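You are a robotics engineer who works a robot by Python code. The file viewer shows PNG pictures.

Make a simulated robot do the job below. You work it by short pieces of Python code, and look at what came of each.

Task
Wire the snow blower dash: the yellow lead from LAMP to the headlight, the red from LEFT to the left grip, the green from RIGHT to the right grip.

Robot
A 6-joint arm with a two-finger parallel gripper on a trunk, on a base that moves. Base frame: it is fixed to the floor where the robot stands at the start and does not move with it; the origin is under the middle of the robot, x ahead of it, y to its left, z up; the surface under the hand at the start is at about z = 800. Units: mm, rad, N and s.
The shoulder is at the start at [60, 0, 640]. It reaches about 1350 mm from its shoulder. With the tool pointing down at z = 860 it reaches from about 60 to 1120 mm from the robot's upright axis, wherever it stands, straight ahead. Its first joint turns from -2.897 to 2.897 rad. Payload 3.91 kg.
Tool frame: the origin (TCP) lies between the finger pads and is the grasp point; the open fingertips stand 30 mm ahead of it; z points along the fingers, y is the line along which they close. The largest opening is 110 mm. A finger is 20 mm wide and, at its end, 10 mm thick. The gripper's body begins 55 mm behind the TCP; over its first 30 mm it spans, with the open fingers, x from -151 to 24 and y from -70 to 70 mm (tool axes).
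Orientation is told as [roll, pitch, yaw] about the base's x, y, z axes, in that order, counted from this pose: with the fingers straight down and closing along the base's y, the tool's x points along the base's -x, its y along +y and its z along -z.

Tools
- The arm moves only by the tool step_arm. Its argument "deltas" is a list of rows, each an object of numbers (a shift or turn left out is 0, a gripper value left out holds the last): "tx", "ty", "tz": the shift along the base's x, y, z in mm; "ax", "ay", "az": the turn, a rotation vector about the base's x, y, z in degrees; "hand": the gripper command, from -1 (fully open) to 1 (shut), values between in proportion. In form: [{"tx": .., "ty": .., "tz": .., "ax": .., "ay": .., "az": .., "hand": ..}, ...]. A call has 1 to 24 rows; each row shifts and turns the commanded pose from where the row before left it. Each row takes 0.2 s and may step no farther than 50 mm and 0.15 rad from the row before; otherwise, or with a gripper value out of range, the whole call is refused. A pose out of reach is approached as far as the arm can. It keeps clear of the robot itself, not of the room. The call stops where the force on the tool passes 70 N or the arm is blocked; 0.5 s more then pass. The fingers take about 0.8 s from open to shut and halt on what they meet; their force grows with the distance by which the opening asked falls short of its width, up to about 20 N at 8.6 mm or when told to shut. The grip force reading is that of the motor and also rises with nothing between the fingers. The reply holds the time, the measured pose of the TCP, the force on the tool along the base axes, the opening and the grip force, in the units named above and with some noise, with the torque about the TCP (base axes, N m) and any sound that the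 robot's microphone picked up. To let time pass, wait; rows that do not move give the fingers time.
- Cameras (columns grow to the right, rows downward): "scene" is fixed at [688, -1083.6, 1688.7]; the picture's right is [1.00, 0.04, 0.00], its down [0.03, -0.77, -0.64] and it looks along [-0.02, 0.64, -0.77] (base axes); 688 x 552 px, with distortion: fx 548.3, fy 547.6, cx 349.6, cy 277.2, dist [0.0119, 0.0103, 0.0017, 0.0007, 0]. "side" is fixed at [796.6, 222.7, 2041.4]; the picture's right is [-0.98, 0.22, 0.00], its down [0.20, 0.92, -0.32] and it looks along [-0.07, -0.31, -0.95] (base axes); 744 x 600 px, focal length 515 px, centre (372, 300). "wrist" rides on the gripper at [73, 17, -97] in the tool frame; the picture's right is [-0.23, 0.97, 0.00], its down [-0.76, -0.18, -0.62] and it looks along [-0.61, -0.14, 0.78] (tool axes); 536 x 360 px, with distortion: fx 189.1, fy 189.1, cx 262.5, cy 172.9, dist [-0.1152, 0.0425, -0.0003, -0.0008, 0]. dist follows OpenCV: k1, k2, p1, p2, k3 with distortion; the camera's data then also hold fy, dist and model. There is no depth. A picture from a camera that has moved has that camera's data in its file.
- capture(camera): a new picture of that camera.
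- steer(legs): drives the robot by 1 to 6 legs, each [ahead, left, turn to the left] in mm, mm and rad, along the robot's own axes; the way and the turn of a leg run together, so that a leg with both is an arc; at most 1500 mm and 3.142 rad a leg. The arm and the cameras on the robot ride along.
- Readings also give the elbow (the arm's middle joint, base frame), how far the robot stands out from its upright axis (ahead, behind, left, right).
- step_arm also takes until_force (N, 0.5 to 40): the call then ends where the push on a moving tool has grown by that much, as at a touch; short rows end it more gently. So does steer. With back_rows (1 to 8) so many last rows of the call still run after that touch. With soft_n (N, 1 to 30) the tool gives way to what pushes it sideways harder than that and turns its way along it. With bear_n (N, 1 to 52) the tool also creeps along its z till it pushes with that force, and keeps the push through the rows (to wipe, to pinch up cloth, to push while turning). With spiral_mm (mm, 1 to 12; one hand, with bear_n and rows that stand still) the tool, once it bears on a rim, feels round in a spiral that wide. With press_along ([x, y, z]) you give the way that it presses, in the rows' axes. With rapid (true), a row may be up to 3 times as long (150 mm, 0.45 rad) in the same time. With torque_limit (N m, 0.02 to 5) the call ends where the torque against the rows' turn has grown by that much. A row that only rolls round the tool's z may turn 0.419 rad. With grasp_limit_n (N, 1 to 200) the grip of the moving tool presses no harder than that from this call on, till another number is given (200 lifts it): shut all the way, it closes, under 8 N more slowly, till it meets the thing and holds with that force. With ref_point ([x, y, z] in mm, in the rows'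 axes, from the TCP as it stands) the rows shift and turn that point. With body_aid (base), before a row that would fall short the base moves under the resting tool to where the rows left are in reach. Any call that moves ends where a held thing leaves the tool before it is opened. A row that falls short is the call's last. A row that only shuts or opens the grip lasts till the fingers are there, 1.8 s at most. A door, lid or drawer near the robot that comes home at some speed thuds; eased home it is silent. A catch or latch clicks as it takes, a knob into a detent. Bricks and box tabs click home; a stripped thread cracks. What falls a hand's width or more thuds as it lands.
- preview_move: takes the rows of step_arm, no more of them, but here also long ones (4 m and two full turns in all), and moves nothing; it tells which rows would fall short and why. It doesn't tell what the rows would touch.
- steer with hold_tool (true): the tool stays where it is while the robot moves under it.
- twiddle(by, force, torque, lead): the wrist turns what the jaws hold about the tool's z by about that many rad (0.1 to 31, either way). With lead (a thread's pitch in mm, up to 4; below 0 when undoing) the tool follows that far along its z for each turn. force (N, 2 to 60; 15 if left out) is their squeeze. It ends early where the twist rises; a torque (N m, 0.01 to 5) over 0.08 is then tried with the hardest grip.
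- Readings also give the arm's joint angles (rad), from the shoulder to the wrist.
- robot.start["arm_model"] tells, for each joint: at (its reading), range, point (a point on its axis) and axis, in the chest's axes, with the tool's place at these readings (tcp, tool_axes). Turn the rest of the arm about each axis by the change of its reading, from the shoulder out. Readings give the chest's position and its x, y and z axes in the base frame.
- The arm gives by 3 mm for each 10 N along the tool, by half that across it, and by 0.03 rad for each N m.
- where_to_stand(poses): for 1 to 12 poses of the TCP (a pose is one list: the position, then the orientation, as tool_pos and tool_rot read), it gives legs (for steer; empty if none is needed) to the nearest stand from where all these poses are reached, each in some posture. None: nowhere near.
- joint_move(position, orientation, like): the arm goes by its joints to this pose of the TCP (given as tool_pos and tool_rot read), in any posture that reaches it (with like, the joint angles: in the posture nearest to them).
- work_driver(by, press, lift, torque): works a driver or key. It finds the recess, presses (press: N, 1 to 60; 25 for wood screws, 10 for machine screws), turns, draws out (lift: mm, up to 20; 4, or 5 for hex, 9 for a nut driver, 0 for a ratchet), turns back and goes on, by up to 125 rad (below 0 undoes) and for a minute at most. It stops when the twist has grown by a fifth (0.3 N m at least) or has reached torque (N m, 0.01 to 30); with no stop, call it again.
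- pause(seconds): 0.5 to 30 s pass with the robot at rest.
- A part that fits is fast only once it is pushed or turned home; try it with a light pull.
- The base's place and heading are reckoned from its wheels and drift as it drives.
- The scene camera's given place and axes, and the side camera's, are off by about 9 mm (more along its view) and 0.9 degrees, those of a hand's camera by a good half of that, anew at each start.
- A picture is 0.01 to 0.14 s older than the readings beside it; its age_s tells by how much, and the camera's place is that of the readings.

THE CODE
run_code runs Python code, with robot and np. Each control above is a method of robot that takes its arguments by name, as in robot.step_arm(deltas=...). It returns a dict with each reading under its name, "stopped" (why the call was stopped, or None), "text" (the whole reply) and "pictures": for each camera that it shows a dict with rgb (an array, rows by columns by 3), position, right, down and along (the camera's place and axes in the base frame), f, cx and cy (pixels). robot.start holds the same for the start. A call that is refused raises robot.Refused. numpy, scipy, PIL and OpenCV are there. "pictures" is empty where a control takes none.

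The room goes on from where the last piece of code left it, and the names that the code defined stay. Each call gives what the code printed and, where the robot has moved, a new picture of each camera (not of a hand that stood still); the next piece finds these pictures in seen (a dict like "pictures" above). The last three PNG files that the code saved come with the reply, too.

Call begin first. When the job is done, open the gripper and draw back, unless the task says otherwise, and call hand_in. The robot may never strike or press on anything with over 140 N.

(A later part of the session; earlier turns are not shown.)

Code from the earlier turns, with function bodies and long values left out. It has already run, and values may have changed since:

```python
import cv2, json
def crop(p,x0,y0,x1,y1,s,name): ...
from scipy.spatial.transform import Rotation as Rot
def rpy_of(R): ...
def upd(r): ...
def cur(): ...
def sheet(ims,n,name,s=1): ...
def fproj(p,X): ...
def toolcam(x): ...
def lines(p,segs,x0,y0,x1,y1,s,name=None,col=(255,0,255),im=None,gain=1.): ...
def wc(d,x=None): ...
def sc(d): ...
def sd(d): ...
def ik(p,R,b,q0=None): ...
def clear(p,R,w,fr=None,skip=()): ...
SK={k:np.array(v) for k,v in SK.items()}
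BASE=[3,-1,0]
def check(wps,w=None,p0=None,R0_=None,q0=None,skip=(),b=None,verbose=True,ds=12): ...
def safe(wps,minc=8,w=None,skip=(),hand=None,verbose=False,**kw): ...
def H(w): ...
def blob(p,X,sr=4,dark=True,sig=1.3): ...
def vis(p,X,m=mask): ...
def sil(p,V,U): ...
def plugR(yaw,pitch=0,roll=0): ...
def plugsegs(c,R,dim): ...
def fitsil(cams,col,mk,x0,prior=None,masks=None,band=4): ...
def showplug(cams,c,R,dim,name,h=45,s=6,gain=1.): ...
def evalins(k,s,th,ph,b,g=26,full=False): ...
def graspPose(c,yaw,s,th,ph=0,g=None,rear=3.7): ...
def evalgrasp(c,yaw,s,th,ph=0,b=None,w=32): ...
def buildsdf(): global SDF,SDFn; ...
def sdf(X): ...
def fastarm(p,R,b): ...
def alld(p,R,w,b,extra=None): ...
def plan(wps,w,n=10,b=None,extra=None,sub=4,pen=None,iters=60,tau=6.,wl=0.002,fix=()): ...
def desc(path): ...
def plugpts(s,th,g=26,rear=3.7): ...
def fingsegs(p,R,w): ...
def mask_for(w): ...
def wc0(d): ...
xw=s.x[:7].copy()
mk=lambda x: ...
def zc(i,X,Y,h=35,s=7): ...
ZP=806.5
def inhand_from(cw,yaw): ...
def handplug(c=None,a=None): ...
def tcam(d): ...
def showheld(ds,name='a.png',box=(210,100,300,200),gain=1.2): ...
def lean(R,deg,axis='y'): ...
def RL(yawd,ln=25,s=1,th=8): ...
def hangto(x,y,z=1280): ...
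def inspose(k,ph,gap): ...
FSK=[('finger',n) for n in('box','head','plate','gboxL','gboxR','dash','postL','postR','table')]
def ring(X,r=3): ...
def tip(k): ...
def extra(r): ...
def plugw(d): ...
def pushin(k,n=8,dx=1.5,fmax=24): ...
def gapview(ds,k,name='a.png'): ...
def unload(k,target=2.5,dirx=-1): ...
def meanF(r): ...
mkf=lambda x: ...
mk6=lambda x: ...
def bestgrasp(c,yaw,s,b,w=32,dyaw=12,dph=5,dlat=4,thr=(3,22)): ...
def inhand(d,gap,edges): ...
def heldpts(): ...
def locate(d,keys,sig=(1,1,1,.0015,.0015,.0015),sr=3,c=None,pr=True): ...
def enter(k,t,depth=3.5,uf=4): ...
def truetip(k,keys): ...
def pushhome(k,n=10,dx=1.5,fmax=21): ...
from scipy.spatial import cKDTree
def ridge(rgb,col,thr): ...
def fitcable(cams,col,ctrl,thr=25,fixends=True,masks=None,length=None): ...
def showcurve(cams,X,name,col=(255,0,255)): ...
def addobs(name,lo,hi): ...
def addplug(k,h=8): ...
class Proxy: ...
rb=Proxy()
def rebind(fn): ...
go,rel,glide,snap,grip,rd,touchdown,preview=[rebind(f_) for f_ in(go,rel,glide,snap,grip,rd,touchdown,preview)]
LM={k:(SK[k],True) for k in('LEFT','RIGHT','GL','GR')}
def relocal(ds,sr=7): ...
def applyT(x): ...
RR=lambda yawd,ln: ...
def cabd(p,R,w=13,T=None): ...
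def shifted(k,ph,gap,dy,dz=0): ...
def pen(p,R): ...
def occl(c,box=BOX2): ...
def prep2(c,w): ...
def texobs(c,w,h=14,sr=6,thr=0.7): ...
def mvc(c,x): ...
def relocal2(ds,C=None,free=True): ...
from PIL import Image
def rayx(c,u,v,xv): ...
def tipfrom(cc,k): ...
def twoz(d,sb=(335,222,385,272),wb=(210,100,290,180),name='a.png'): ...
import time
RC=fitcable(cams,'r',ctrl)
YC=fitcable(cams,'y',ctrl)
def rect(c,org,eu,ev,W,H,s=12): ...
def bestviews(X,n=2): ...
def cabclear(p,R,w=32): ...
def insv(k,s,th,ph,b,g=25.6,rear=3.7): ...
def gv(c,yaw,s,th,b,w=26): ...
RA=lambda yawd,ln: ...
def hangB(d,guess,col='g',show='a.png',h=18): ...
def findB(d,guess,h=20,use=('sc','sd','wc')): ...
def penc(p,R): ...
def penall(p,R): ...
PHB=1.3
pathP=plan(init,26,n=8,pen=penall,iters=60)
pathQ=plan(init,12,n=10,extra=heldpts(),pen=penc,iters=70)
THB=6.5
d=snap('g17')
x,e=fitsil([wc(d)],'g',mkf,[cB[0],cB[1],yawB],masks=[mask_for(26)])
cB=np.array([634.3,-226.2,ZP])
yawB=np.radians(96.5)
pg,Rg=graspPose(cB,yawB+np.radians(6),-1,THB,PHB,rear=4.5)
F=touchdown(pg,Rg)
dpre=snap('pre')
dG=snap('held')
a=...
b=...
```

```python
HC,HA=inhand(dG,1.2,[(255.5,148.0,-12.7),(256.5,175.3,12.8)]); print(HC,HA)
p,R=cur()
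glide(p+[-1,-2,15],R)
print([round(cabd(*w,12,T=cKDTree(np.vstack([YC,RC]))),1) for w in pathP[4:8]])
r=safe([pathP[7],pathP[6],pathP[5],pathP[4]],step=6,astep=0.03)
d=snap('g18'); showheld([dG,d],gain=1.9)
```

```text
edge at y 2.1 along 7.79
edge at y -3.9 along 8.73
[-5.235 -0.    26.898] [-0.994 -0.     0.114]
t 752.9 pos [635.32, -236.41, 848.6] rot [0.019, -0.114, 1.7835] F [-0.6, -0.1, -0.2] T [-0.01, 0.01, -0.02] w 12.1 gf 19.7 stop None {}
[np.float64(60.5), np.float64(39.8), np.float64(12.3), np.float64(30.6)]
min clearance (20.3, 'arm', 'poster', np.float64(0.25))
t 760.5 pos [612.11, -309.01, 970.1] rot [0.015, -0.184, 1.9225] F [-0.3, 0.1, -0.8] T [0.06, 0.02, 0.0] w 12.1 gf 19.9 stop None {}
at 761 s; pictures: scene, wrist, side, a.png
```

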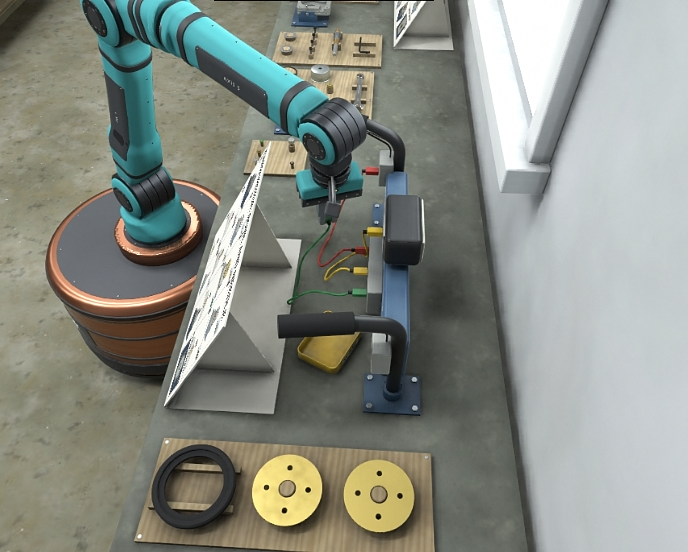

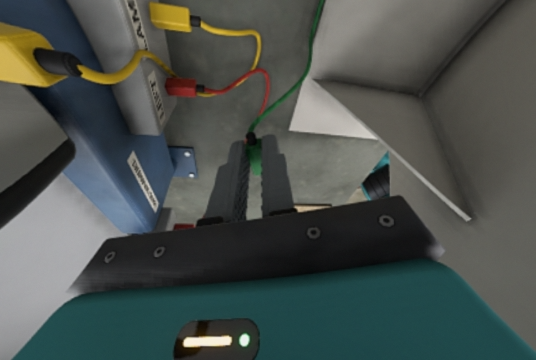

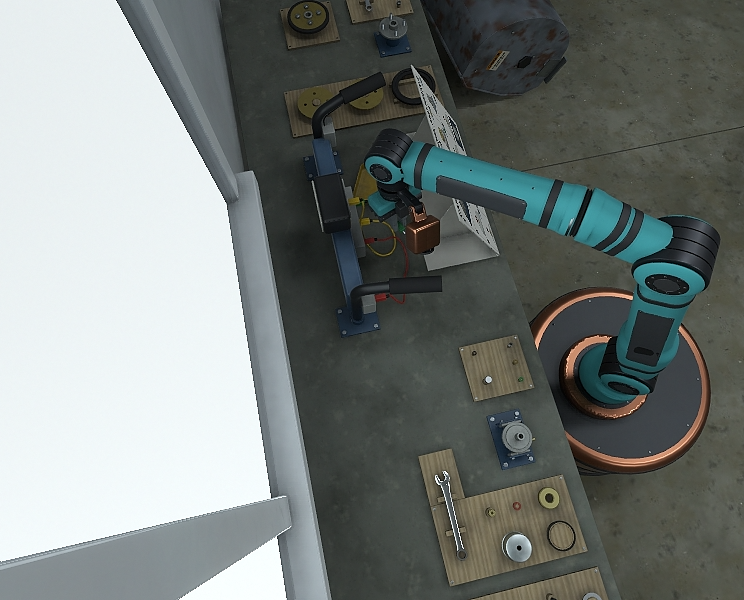

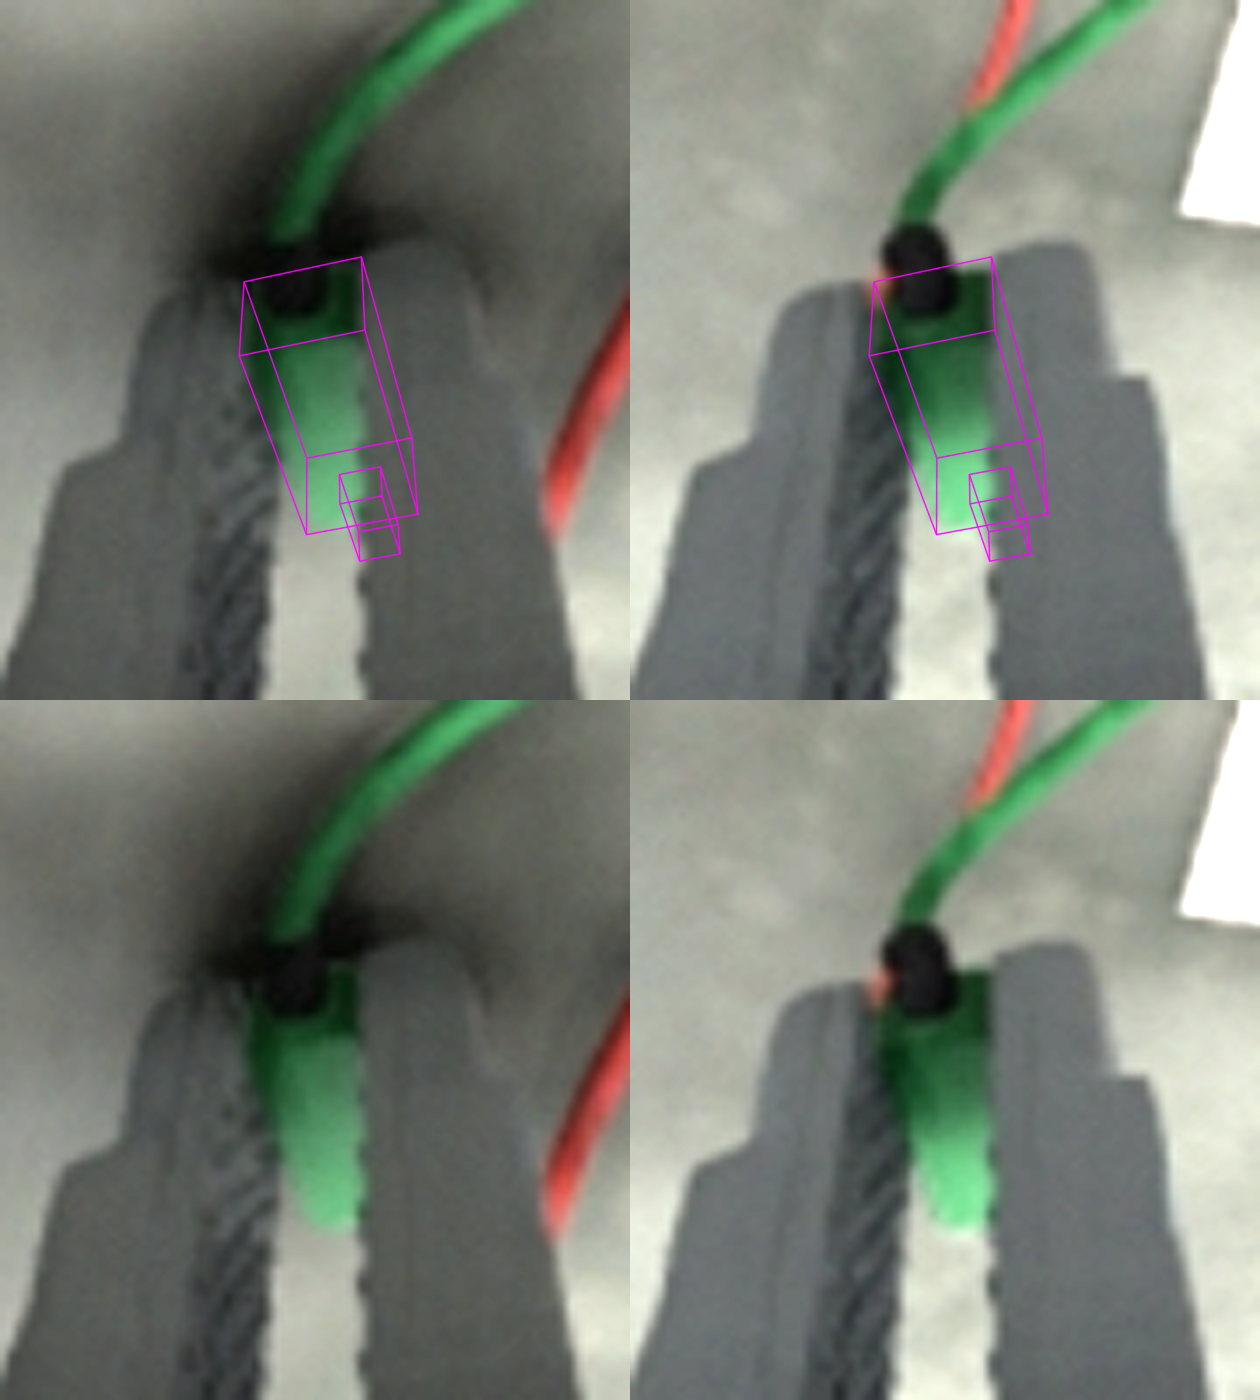

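```python
for ph in (-45,-46,-47,-48):
    o=[]
    for gap,w in((4,12),(-3,12),(-10,20)):
        W=inspose('GR',ph,gap); q,ok,fr=ik(*W,BASE,np.array([0.74,0.4,0,1.42,-0.79,0.78,-0.34])); o.append(clear(*W,w,fr,skip=FSK)[0])
    print(ph,o)
p,R=cur()
E=inspose('GR',-46.5,5)
init=[(p,R)]+pathQ[2:9:2]+[pathQ[9],E]
t0=time.time()
pathQ2=plan(init,12,n=11,extra=heldpts(),pen=penc,iters=35); print(time.time()-t0)
print(check(pathQ2[1:],skip=FSK))
for w in pathQ2: print(w[0].round(0),rpy_of(w[1]).round(2),'plug clr',sdf(heldpts()@w[1].T+w[0]).min().round(1))
```

```text
-45 [(13.7, 'body', 'tubeR'), (12.1, 'body', 'tubeR'), (10.5, 'body', 'tubeR')]
-46 [(15.1, 'copper', 'dash'), (13.8, 'body', 'tubeR'), (12.2, 'body', 'tubeR')]
-47 [(13.5, 'copper', 'dash'), (15.4, 'copper', 'dash'), (14.0, 'body', 'tubeR')]
-48 [(11.9, 'copper', 'dash'), (14.0, 'copper', 'dash'), (15.7, 'body', 'tubeR')]
26.930169343948364
leg 0 [ 612. -338.  980.] (36.1, 'body', 'plate', np.float64(0.25)) q [ 0.7   0.26  0.    1.43  0.1   1.54 -2.42]
leg 1 [ 616. -365.  988.] (41.9, 'finger', 'plugHEAD', np.float64(1.0)) q [ 0.73  0.27  0.    1.4   0.11  1.49 -2.26]
leg 2 [ 619. -393.  997.] (37.6, 'finger', 'plugHEAD', np.float64(1.0)) q [ 0.75  0.28  0.    1.37  0.1   1.44 -2.09]
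leg 3 [ 625. -420. 1004.] (38.5, 'finger', 'plugHEAD', np.float64(0.25)) q [ 0.77  0.29  0.    1.34  0.09  1.38 -1.92]
leg 4 [ 632. -445. 1012.] (47.9, 'body', 'poster', np.float64(0.25)) q [ 0.78  0.3   0.    1.32  0.06  1.31 -1.74]
leg 5 [ 638. -471. 1018.] (44.6, 'copper', 'head', np.float64(1.0)) q [ 0.79  0.32  0.    1.29  0.03  1.25 -1.54]
leg 6 [ 644. -496. 1021.] (43.3, 'cam', 'poster', np.float64(1.0)) q [ 0.79  0.33  0.    1.28 -0.04  1.17 -1.33]
leg 7 [ 649. -521. 1020.] (39.0, 'cam', 'poster', np.float64(1.0)) q [ 0.79  0.35  0.    1.27 -0.13  1.1  -1.1 ]
leg 8 [ 651. -545. 1008.] (31.7, 'copper', 'head', np.float64(0.75)) q [ 0.78  0.36  0.    1.29 -0.29  1.03 -0.84]
leg 9 [ 644. -562.  982.] (30.4, 'cam', 'poster', np.float64(0.75)) q [ 0.76  0.36  0.    1.37 -0.53  0.9  -0.58]
leg 10 [ 667. -583.  950.] (14.3, 'copper', 'dash', np.float64(1.0)) q [ 0.74  0.4   0.    1.4  -0.72  0.79 -0.4 ]
(14.3, 'copper', 'dash', np.float64(1.0))
[ 613. -311.  971.] [ 0.02 -0.18  1.92] plug clr 68.7
[ 612. -338.  980.] [-0.02 -0.14  1.73] plug clr 60.9
[ 616. -365.  988.] [-0.05 -0.1   1.54] plug clr 55.7
[ 619. -393.  997.] [-0.1  -0.06  1.35] plug clr 45.9
[ 625. -420. 1004.] [-0.15 -0.04  1.16] plug clr 38.2
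[ 632. -445. 1012.] [-0.22 -0.03  0.97] plug clr 50.5
[ 638. -471. 1018.] [-0.29 -0.04  0.77] plug clr 57.0
[ 644. -496. 1021.] [-0.36 -0.05  0.57] plug clr 61.4
[ 649. -521. 1020.] [-0.44 -0.07  0.38] plug clr 56.9
[ 651. -545. 1008.] [-0.54 -0.08  0.2 ] plug clr 33.3
[ 644. -562.  982.] [-0.69 -0.07  0.09] plug clr 28.0
[ 667. -583.  950.] [-0.81 -0.08  0.08] plug clr 4.7
at 761 s; pictures: none, as the robot has not moved
```

```python
r=safe(pathQ2[1:8],step=8,astep=0.045,skip=FSK)
d1=snap('g19')
r=safe(pathQ2[8:11],step=6,astep=0.035,skip=FSK)
d2=snap('g20')
for dd in (d1,d2):
    c=wc(dd); print(fproj(c,SK['GR']),vis(c,SK['GR'],mask_for(12)),blob(c,SK['GR'],3))
Image.fromarray(np.vstack([np.asarray(Image.fromarray(dd['wrist']['rgb']).resize((1072,720),Image.BICUBIC)) for dd in (d1,d2)])).save('a.png')
```

```text
min clearance (36.1, 'body', 'plate', np.float64(0.25))
t 771.5 pos [644.02, -496.49, 1020.0] rot [-0.359, -0.05, 0.5765] F [0.3, 0.7, -0.3] T [0.0, 0.04, 0.0] w 12.1 gf 20.2 stop None {}
min clearance (30.4, 'cam', 'poster', np.float64(0.75))
t 777.5 pos [644.56, -562.8, 983.8] rot [-0.692, -0.063, 0.0885] F [0.9, 0.1, 0.2] T [-0.01, 0.01, 0.01] w 12.1 gf 19.9 stop None {}
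[189.004 113.838] True (np.float64(189.51419285128875), np.float64(114.30765551065683), 0.49861940741539)
[268.408 169.333] False (np.float64(265.81249959766853), np.float64(168.6249991953371), -0.003919393289834261)
at 778 s; pictures: scene, wrist, side, a.png
```

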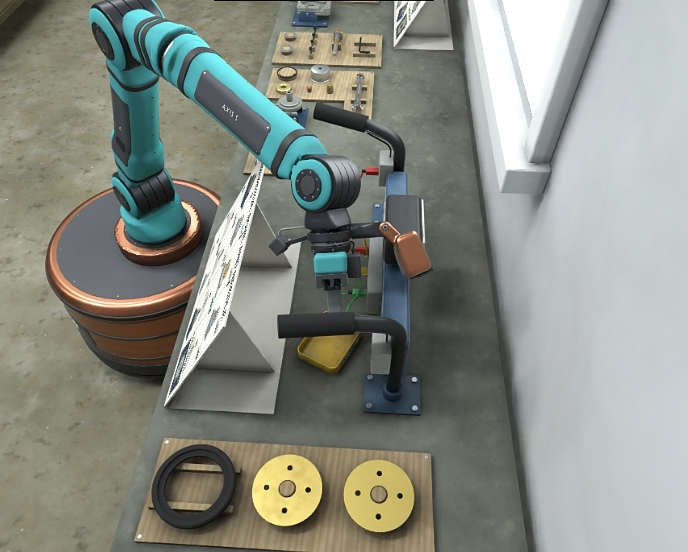

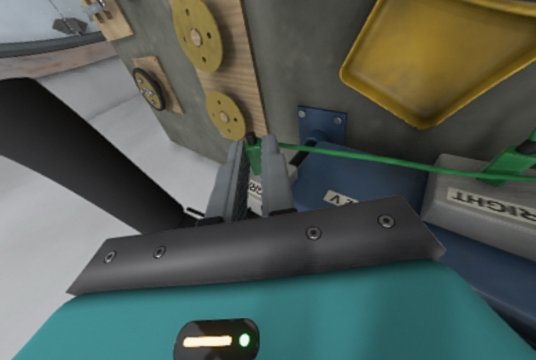

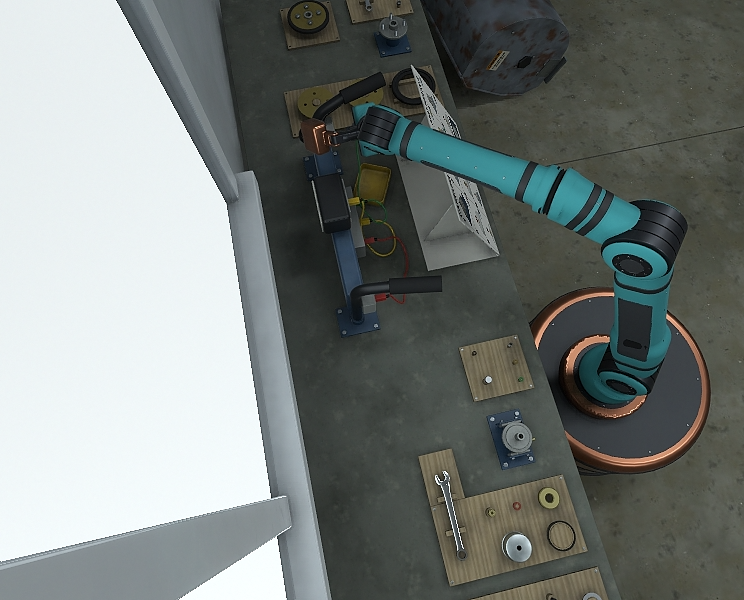

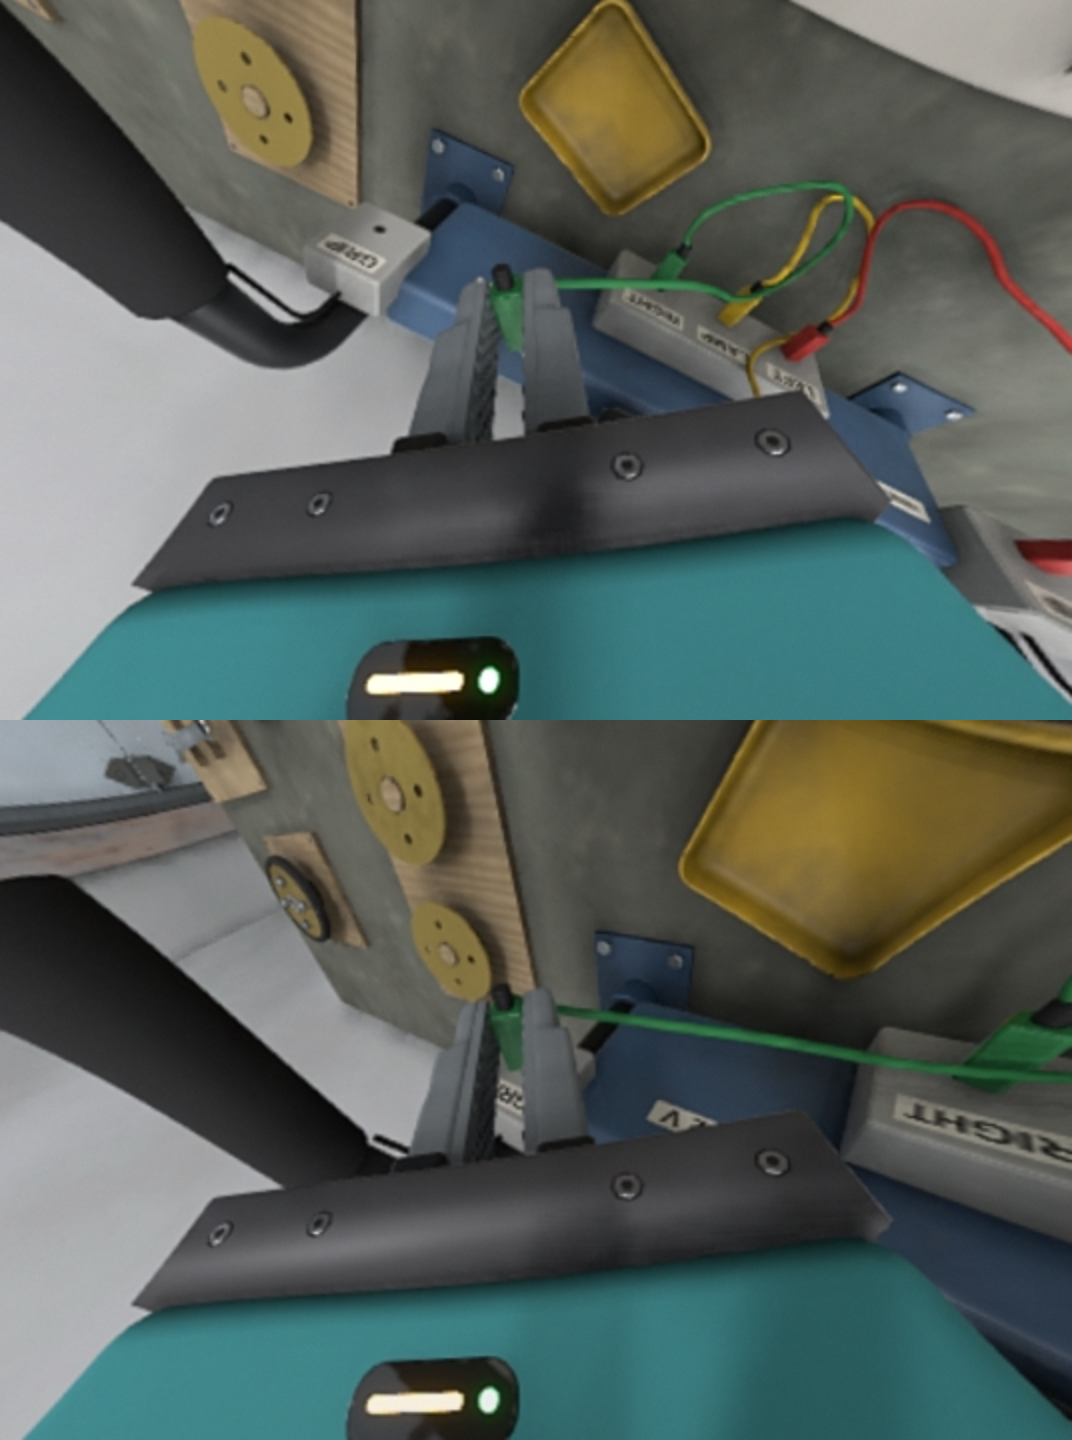

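```python
r=upd(rb.pause(1.0)); print(meanF(r))
a=lines(sd(d2),[],345,150,425,270,8,gain=2.0); b=lines(sc(d2),[],305,225,385,345,8,gain=1.3)
sheet([a,b],2,'a.png')
lines(wc(d1),[],290,70,480,200,6,'b.png',gain=1.3)
```

```text
[-0.13  0.09 -0.22]
at 779 s; pictures: scene, wrist, side, a.png, b.png
```

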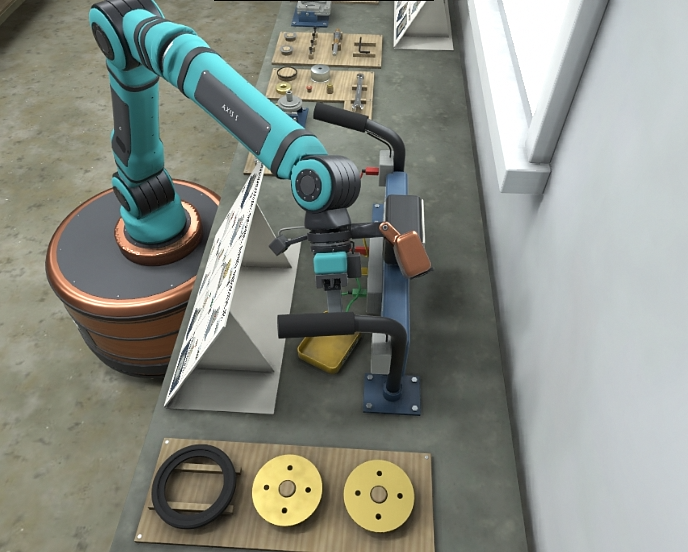

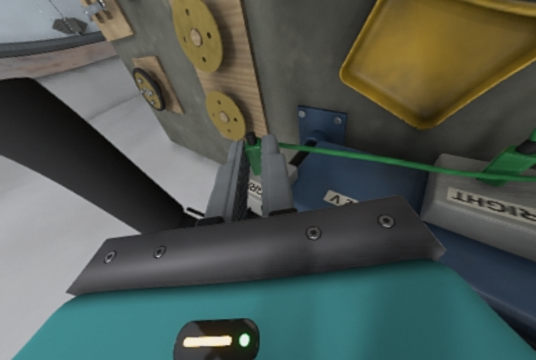

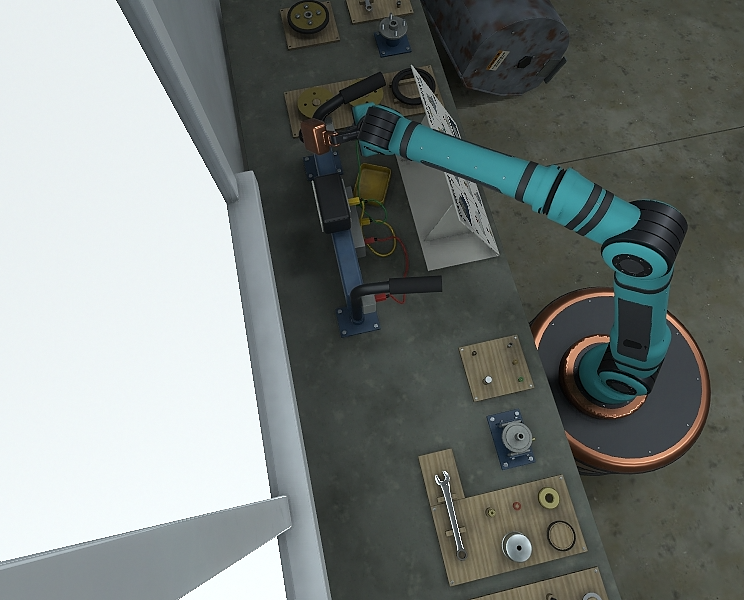

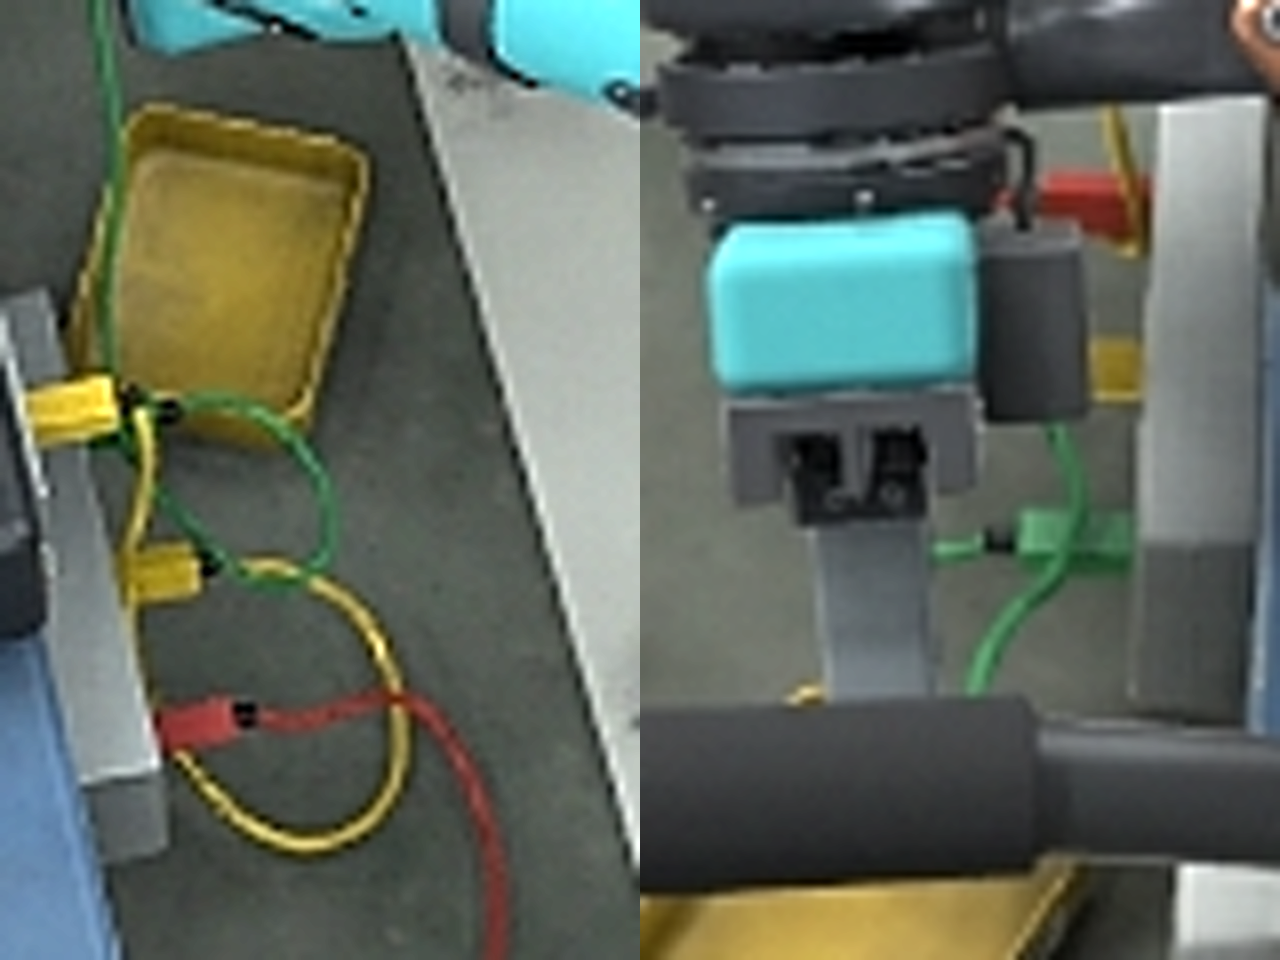

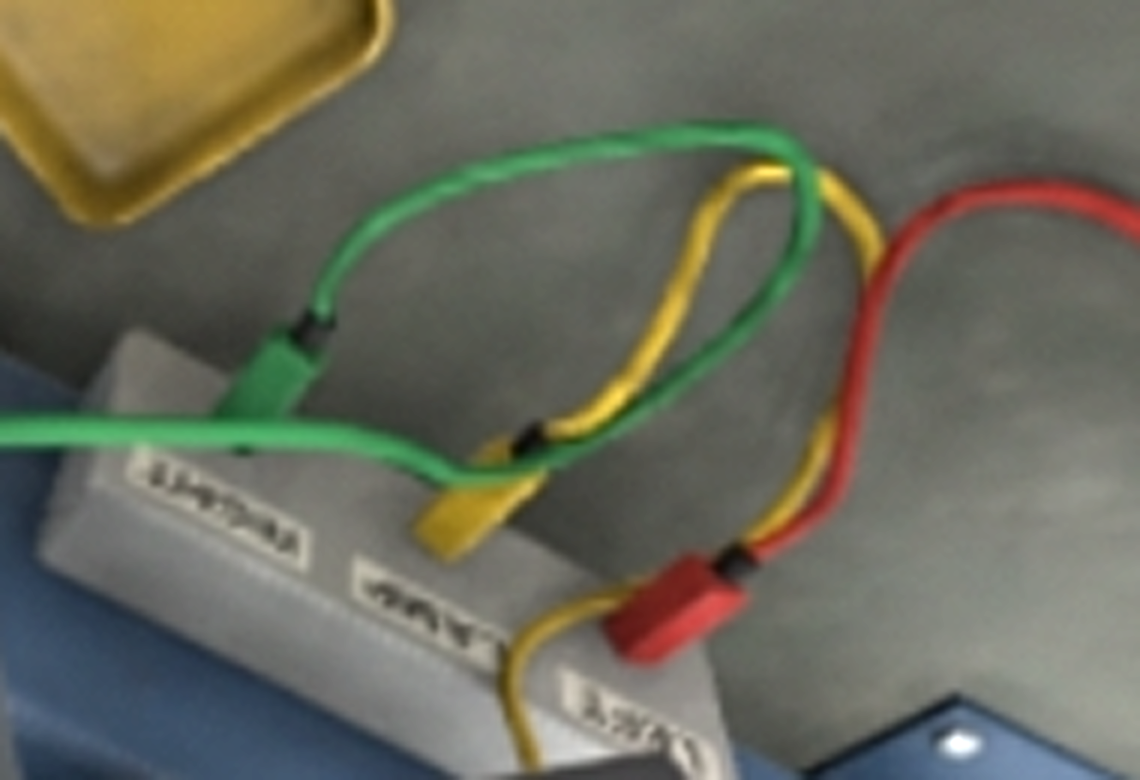

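```python
tc=toolcam(xw)
def camat(p,R):
    c=dict(tc); c['position']=p+R@tc['position']
    for k in('right','down','along'): c[k]=R@tc[k]
    return c
mk12=mask_for(12)
for gap in (5,12,20):
  for dy,dz in((0,0),(6,0),(9,0),(-14,0),(-18,0),(-18,-8),(-20,-15),(0,-35),(0,-50),(6,-12)):
    p_,R_=inspose('GR',-46.5,gap); p_=p_+R_@[0,dy,dz]
    q,ok,fr=ik(p_,R_,BASE,np.array([0.74,0.4,0,1.42,-0.79,0.78,-0.34])); c=camat(p_,R_)
    print(gap,dy,dz,fproj(c,SK['GR']).round(0),vis(c,SK['GR'],mk12),clear(p_,R_,12,fr,skip=FSK)[0])
```

```text
5 0 0 [265. 181.] False (14.3, 'copper', 'dash')
5 6 0 [258. 182.] False (10.0, 'copper', 'dash')
5 9 0 [255. 183.] True (7.8, 'copper', 'dash')
5 -14 0 [281. 178.] False (5.8, 'body', 'gripR')
5 -18 0 [285. 177.] False (3.5, 'body', 'gripR')
5 -18 -8 [284. 172.] False (10.7, 'body', 'gripR')
5 -20 -15 [286. 167.] False (16.7, 'body', 'gripR')
5 0 -35 [264. 159.] False (13.6, 'copper', 'head')
5 0 -50 [264. 151.] False (13.3, 'copper', 'head')
5 6 -12 [258. 174.] False (11.6, 'copper', 'head')
12 0 0 [267. 186.] False (14.3, 'copper', 'dash')
12 6 0 [260. 187.] False (10.0, 'copper', 'dash')
12 9 0 [257. 188.] True (7.8, 'copper', 'dash')
12 -14 0 [282. 183.] False (6.4, 'body', 'gripR')
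12 -18 0 [286. 183.] False (4.1, 'body', 'gripR')
12 -18 -8 [285. 177.] False (11.4, 'body', 'gripR')
12 -20 -15 [287. 172.] False (17.4, 'body', 'gripR')
12 0 -35 [266. 163.] False (13.6, 'copper', 'head')
12 0 -50 [266. 156.] False (13.3, 'copper', 'head')
12 6 -12 [260. 179.] False (11.0, 'copper', 'head')
20 0 0 [268. 192.] False (14.3, 'copper', 'dash')
20 6 0 [262. 193.] False (10.0, 'copper', 'dash')
20 9 0 [259. 193.] False (7.8, 'copper', 'dash')
20 -14 0 [283. 189.] False (7.1, 'body', 'gripR')
20 -18 0 [288. 188.] False (4.9, 'body', 'gripR')
20 -18 -8 [287. 182.] False (12.2, 'body', 'gripR')
20 -20 -15 [288. 177.] False (18.3, 'body', 'gripR')
20 0 -35 [267. 169.] False (13.5, 'copper', 'head')
20 0 -50 [267. 161.] False (13.3, 'copper', 'head')
20 6 -12 [262. 184.] False (10.4, 'copper', 'head')
at 779 s; pictures: none, as the robot has not moved
```

```python
E=inspose('GR',-46.5,5.5)
p,R=cur()
mid=((p+E[0])/2+[-4,0,3],Rot.from_matrix(np.array([R,E[1]])).mean().as_matrix())
print(check([mid,E],skip=FSK))
glide(*mid,step=3,astep=0.02); dm=snap('g21')
glide(*E,step=3,astep=0.02)
d3=snap('g22'); print(tip('GR'))
Image.fromarray(d3['wrist']['rgb']).resize((1072,720),Image.BICUBIC).save('a.png')
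```

```text
leg 0 [ 652. -573.  970.] (23.3, 'body', 'gripR', np.float64(1.0)) q [ 0.76  0.37  0.    1.39 -0.61  0.85 -0.51]
leg 1 [ 667. -583.  950.] (14.3, 'copper', 'dash', np.float64(1.0)) q [ 0.74  0.4   0.    1.41 -0.72  0.79 -0.4 ]
(14.3, 'copper', 'dash', np.float64(1.0))
t 780.9 pos [651.68, -572.56, 967.9] rot [-0.751, -0.07, 0.0755] F [0.3, 0.3, -0.3] T [0.01, 0.01, -0.02] w 12.1 gf 20.1 stop None {}
t 783.8 pos [666.7, -581.39, 950.0] rot [-0.816, -0.079, 0.0825] F [0.8, 1.0, -0.7] T [0.02, 0.0, 0.03] w 12.1 gf 20.4 stop None {}
[-5.5   1.2   0.17]
at 784 s; pictures: scene, wrist, side, a.png
```

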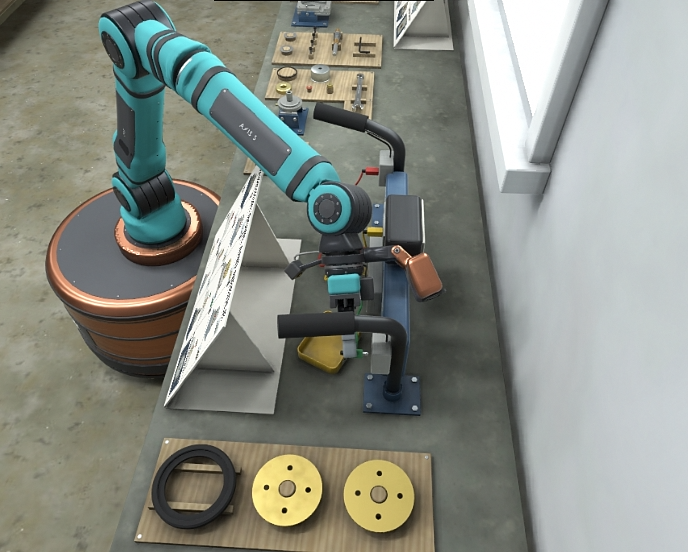

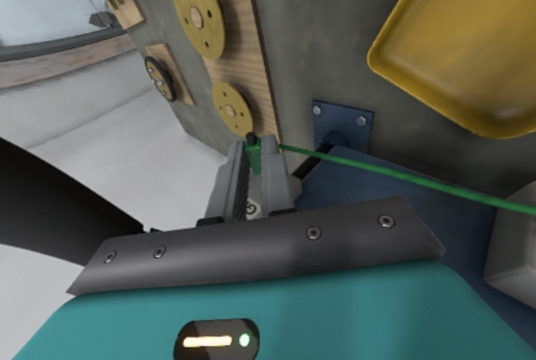

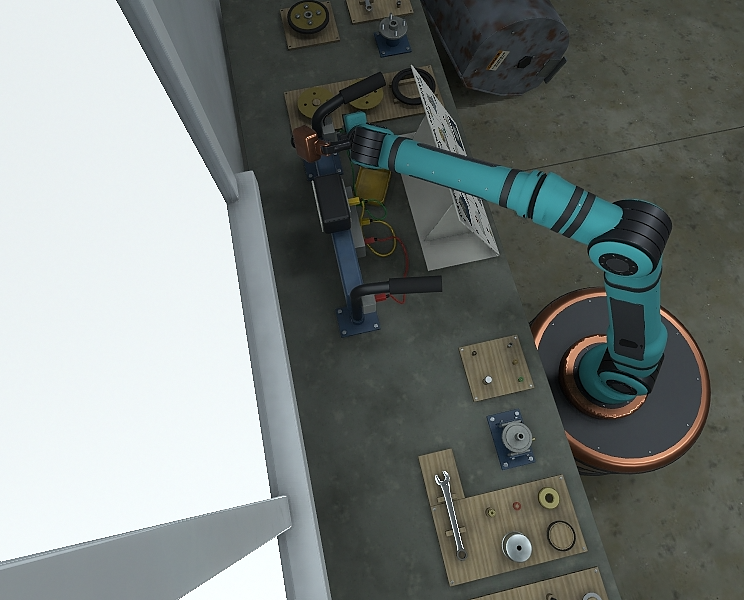

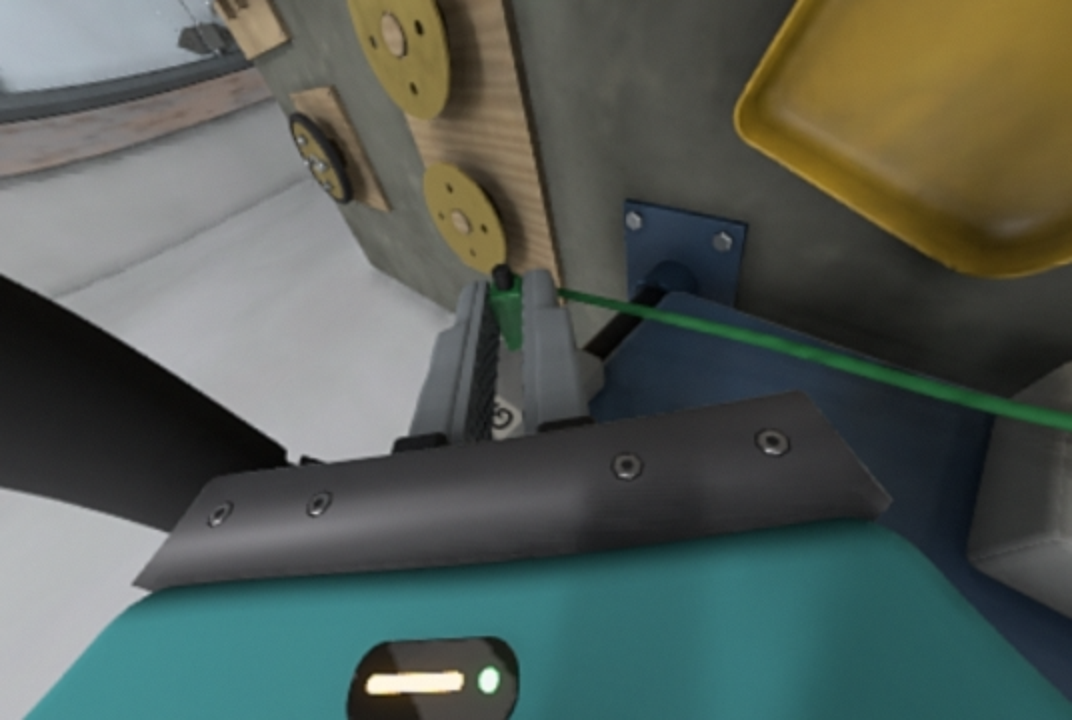

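```python
xs_,Cs=relocal([d1,d2,dm,d3]); print(tipfrom(Cs[3],'GR'),tipfrom(wc(d3),'GR'))
c3=wc(d3)
for k in('Rf+','Rf-'): print(k,fproj(c3,LM[k][0]),blob(c3,LM[k][0],3,dark=False))
X=SK['GR']
ims=[]
for c in (wc(d1),wc(d2),wc(dm),c3):
    im=rect(c,X+[0,30,42],[0,-1,0],[0,0,-1],60,54,10).astype(float)*1.4; im=np.clip(im,0,255).astype(np.uint8).copy()
    for t in range(0,60,10): cv2.line(im,(t*10,0),(t*10,540),(255,0,255),1)
    for t in range(2,54,10): cv2.line(im,(0,t*10),(600,t*10),(255,0,255),1)
    ims.append(im)
sheet(ims,2,'a.png')
```

```text
shift [-1.26  -0.489  4.47 ] [(0, 'LEFT'), (0, 'GL'), (0, 'GR'), (0, 'Lf+'), (0, 'Lf-'), (0, 'Rf+'), (0, 'Rf-'), (1, 'RIGHT'), (1, 'Rf+'), (1, 'Rf-'), (2, 'Rf+'), (2, 'Rf-'), (3, 'Rf+'), (3, 'Rf-')] [1.8 7.7 0.1 0.  0.1 0.1 2.2 0.2 2.3 0.  0.5 0.1 0.1 0.1 0.1 7.5 2.  0.3
 0.5 0.1 0.6 0.6 1.5 0.2 3.8 0.5 0.1 0.5]
[-5.41  1.36 -0.33] [-5.16  1.86 -0.33]
Rf+ [360.436 119.122] (np.float64(362.8293472042514), np.float64(119.17557678224637), 0.6332817077636719)
Rf- [315.787 109.518] (np.float64(316.5782129693607), np.float64(109.74698154152314), 0.8233962059020996)
at 784 s; pictures: a.png
```

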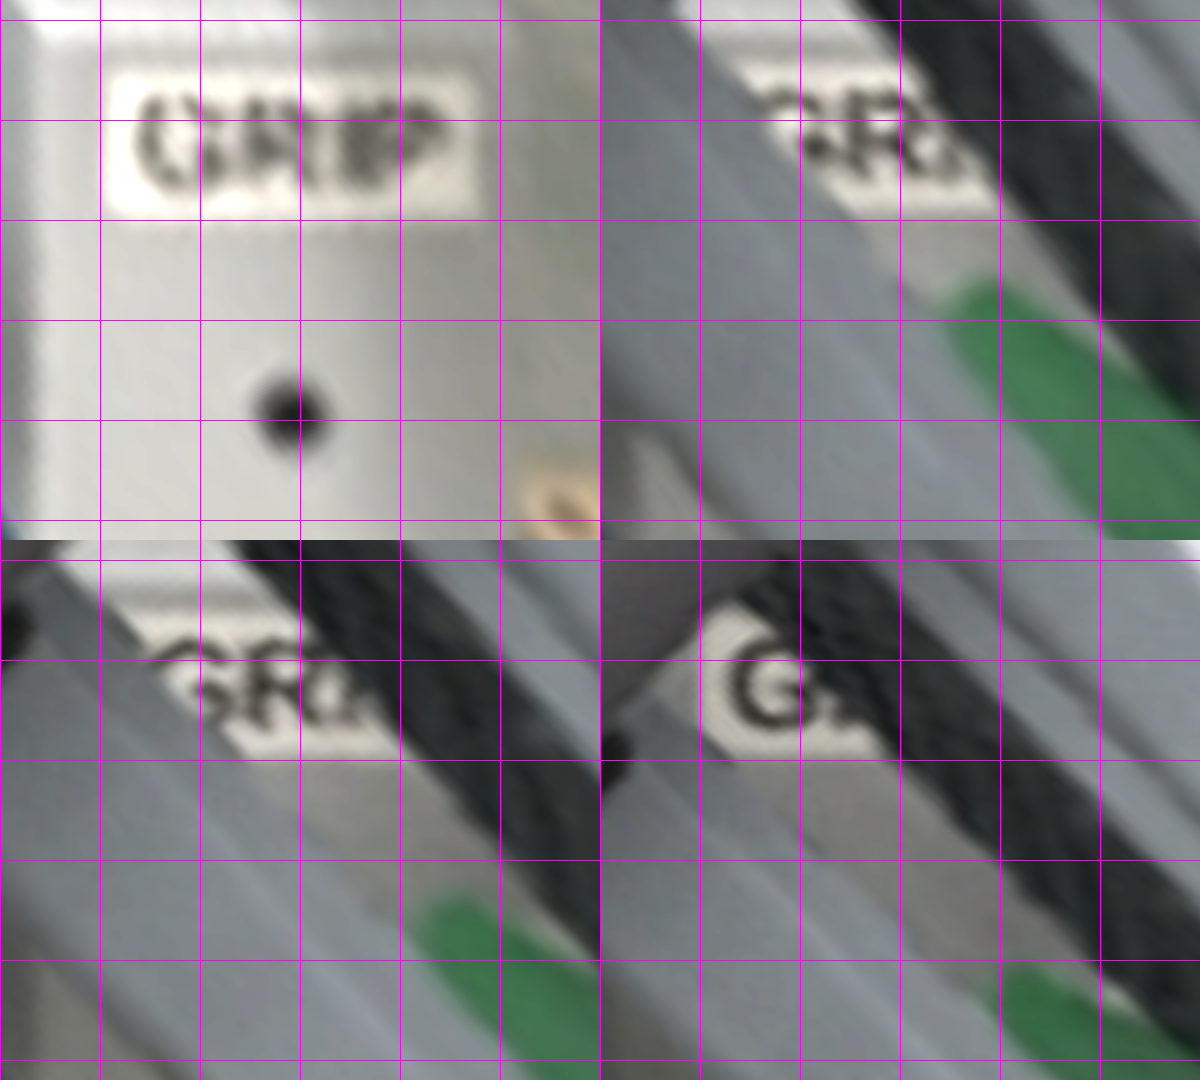

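```python
rel(dy=-0.6,dz=0.5,n=1,still=2)
r=enter('GR',np.array([-5.3,0,0.1]),depth=3.0,uf=4)
```

```text
t 785.0 pos [667.18, -583.49, 952.0] rot [-0.816, -0.079, 0.0825] F [0.3, -0.3, 0.1] T [0.0, 0.0, -0.03] w 12.1 gf 20.0 stop None {}
  tip [2.12 1.07 0.52] F [-3.7, -0.2, -0.3] T [-0.01, 0.07, -0.04] w 12.1
  >> ['mean force: [-3.08, 0.44, -0.73]']
at 788 s; pictures: scene, wrist, side
```

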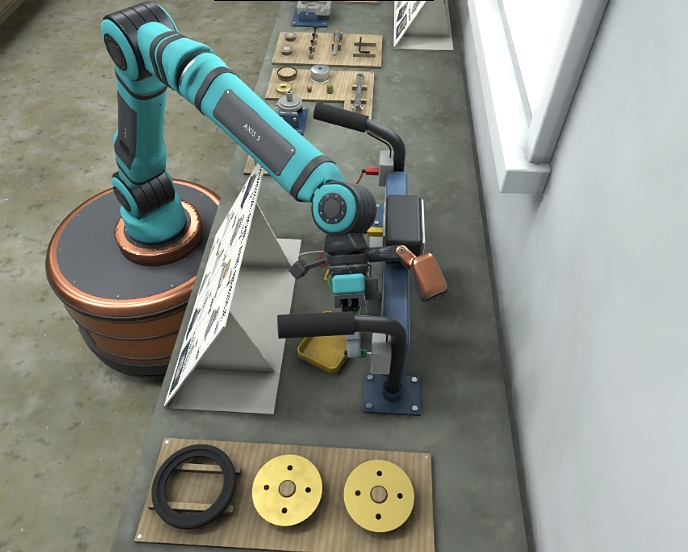

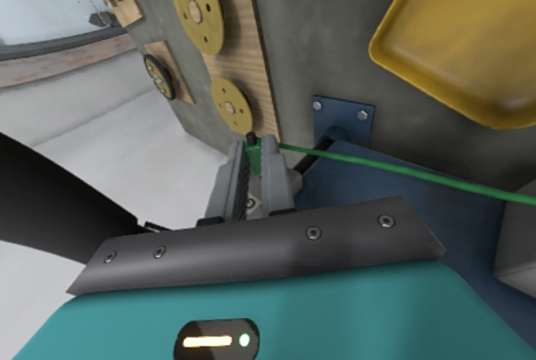

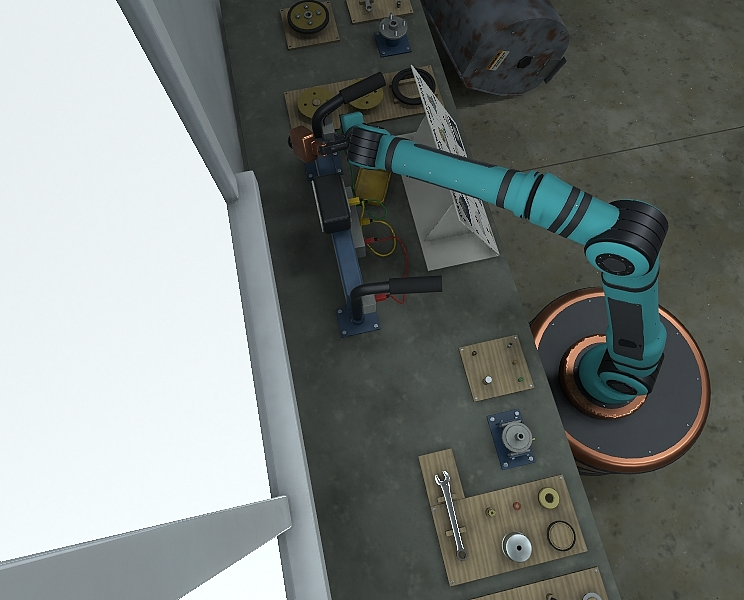

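```python
s_=pushhome('GR',n=3,dx=1.2,fmax=11)
```

```text
F [-4.3   0.46 -0.48] tip [1.29 0.04 0.72] w 12.1 [] 
F [-6.67  0.34  1.2 ] tip [ 2.87 -0.39  0.62] w 12.1 [] 
F [-8.91  0.46  0.92] tip [4.24 0.97 1.48] w 12.1 []
at 791 s; pictures: scene, wrist, side
```

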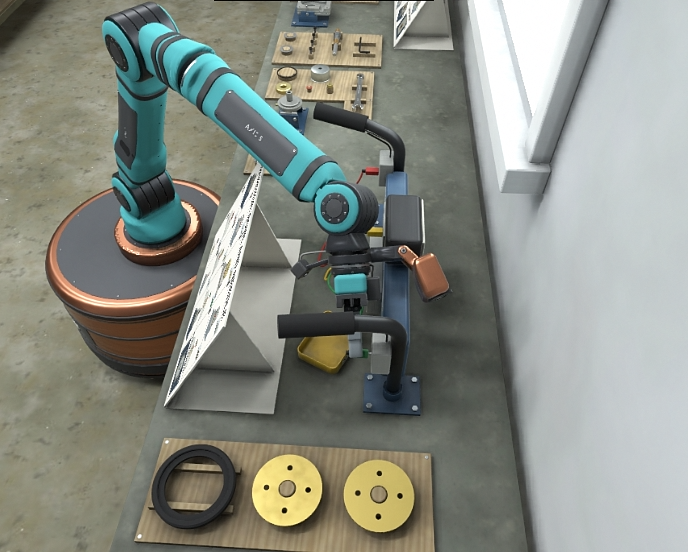

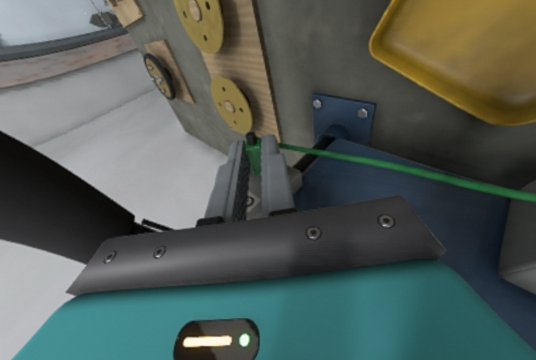

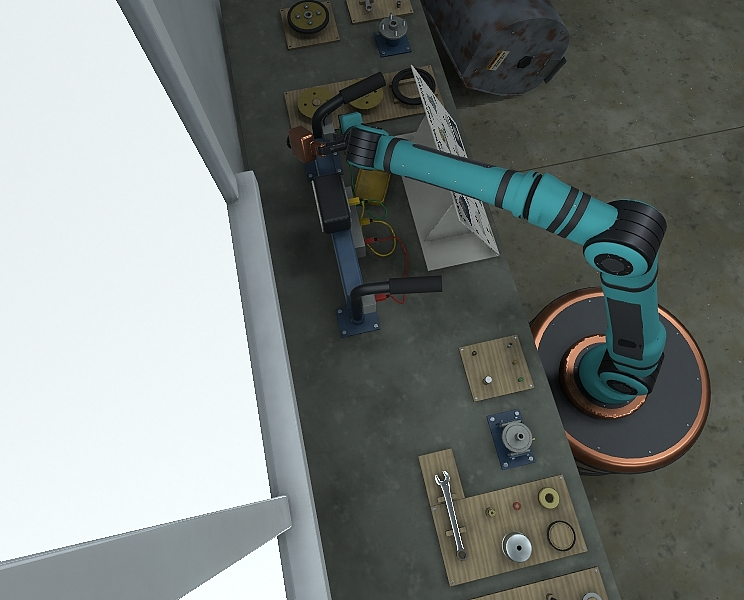

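```python
s_=pushhome('GR',n=9,dx=1.3,fmax=19)
d=snap('g23'); gapview([d],'GR','b.png'); showheld([dG,d],gain=1.7)
```

```text
F [-10.86   1.79  -1.43] tip [ 4.24 -0.06  0.05] w 12.1 [] 
F [-9.03  1.22 -1.06] tip [7.33 1.28 1.51] w 12.1 [] 
F [-8.81  1.61 -1.43] tip [7.82 0.08 0.91] w 12.1 [] 
F [-8.68  1.5   0.68] tip [7.66 0.84 0.41] w 12.1 ['heard: snap'] 
F [-8.8   1.34  0.99] tip [8.36 0.13 0.91] w 12.1 [] 
F [-12.83   0.11   1.18] tip [8.65 0.01 0.95] w 12.1 [] 
F [-17.41  -0.24  -0.37] tip [8.62 0.   0.84] w 12.1 [] 
Traceback (most recent call last):
  File "code171", line 3, in <module>
    d=snap('g23'); gapview([d],'GR','b.png'); showheld([dG,d],gain=1.7)
                   ~~~~~~~^^^^^^^^^^^^^^^^^^
  File "code54", line 12, in gapview
    for c,g in((sc(d),1.6),(sd(d),2.5)):
                ~~^^^
  File "code17", line 21, in sc
    def sc(d): return corr(d['scene'],xs_)
                      ~~~~^^^^^^^^^^^^^^^^
  File "code10", line 12, in corr
    Rn=Rot.from_rotvec(x[3:6]).as_matrix()@R
       ~~~~~~~~~~~~~~~^^^^^^^^
ValueError: Expected `rot_vec` to have shape (3,) or (N, 3), got (0,)
at 799 s; pictures: scene, wrist, side
```

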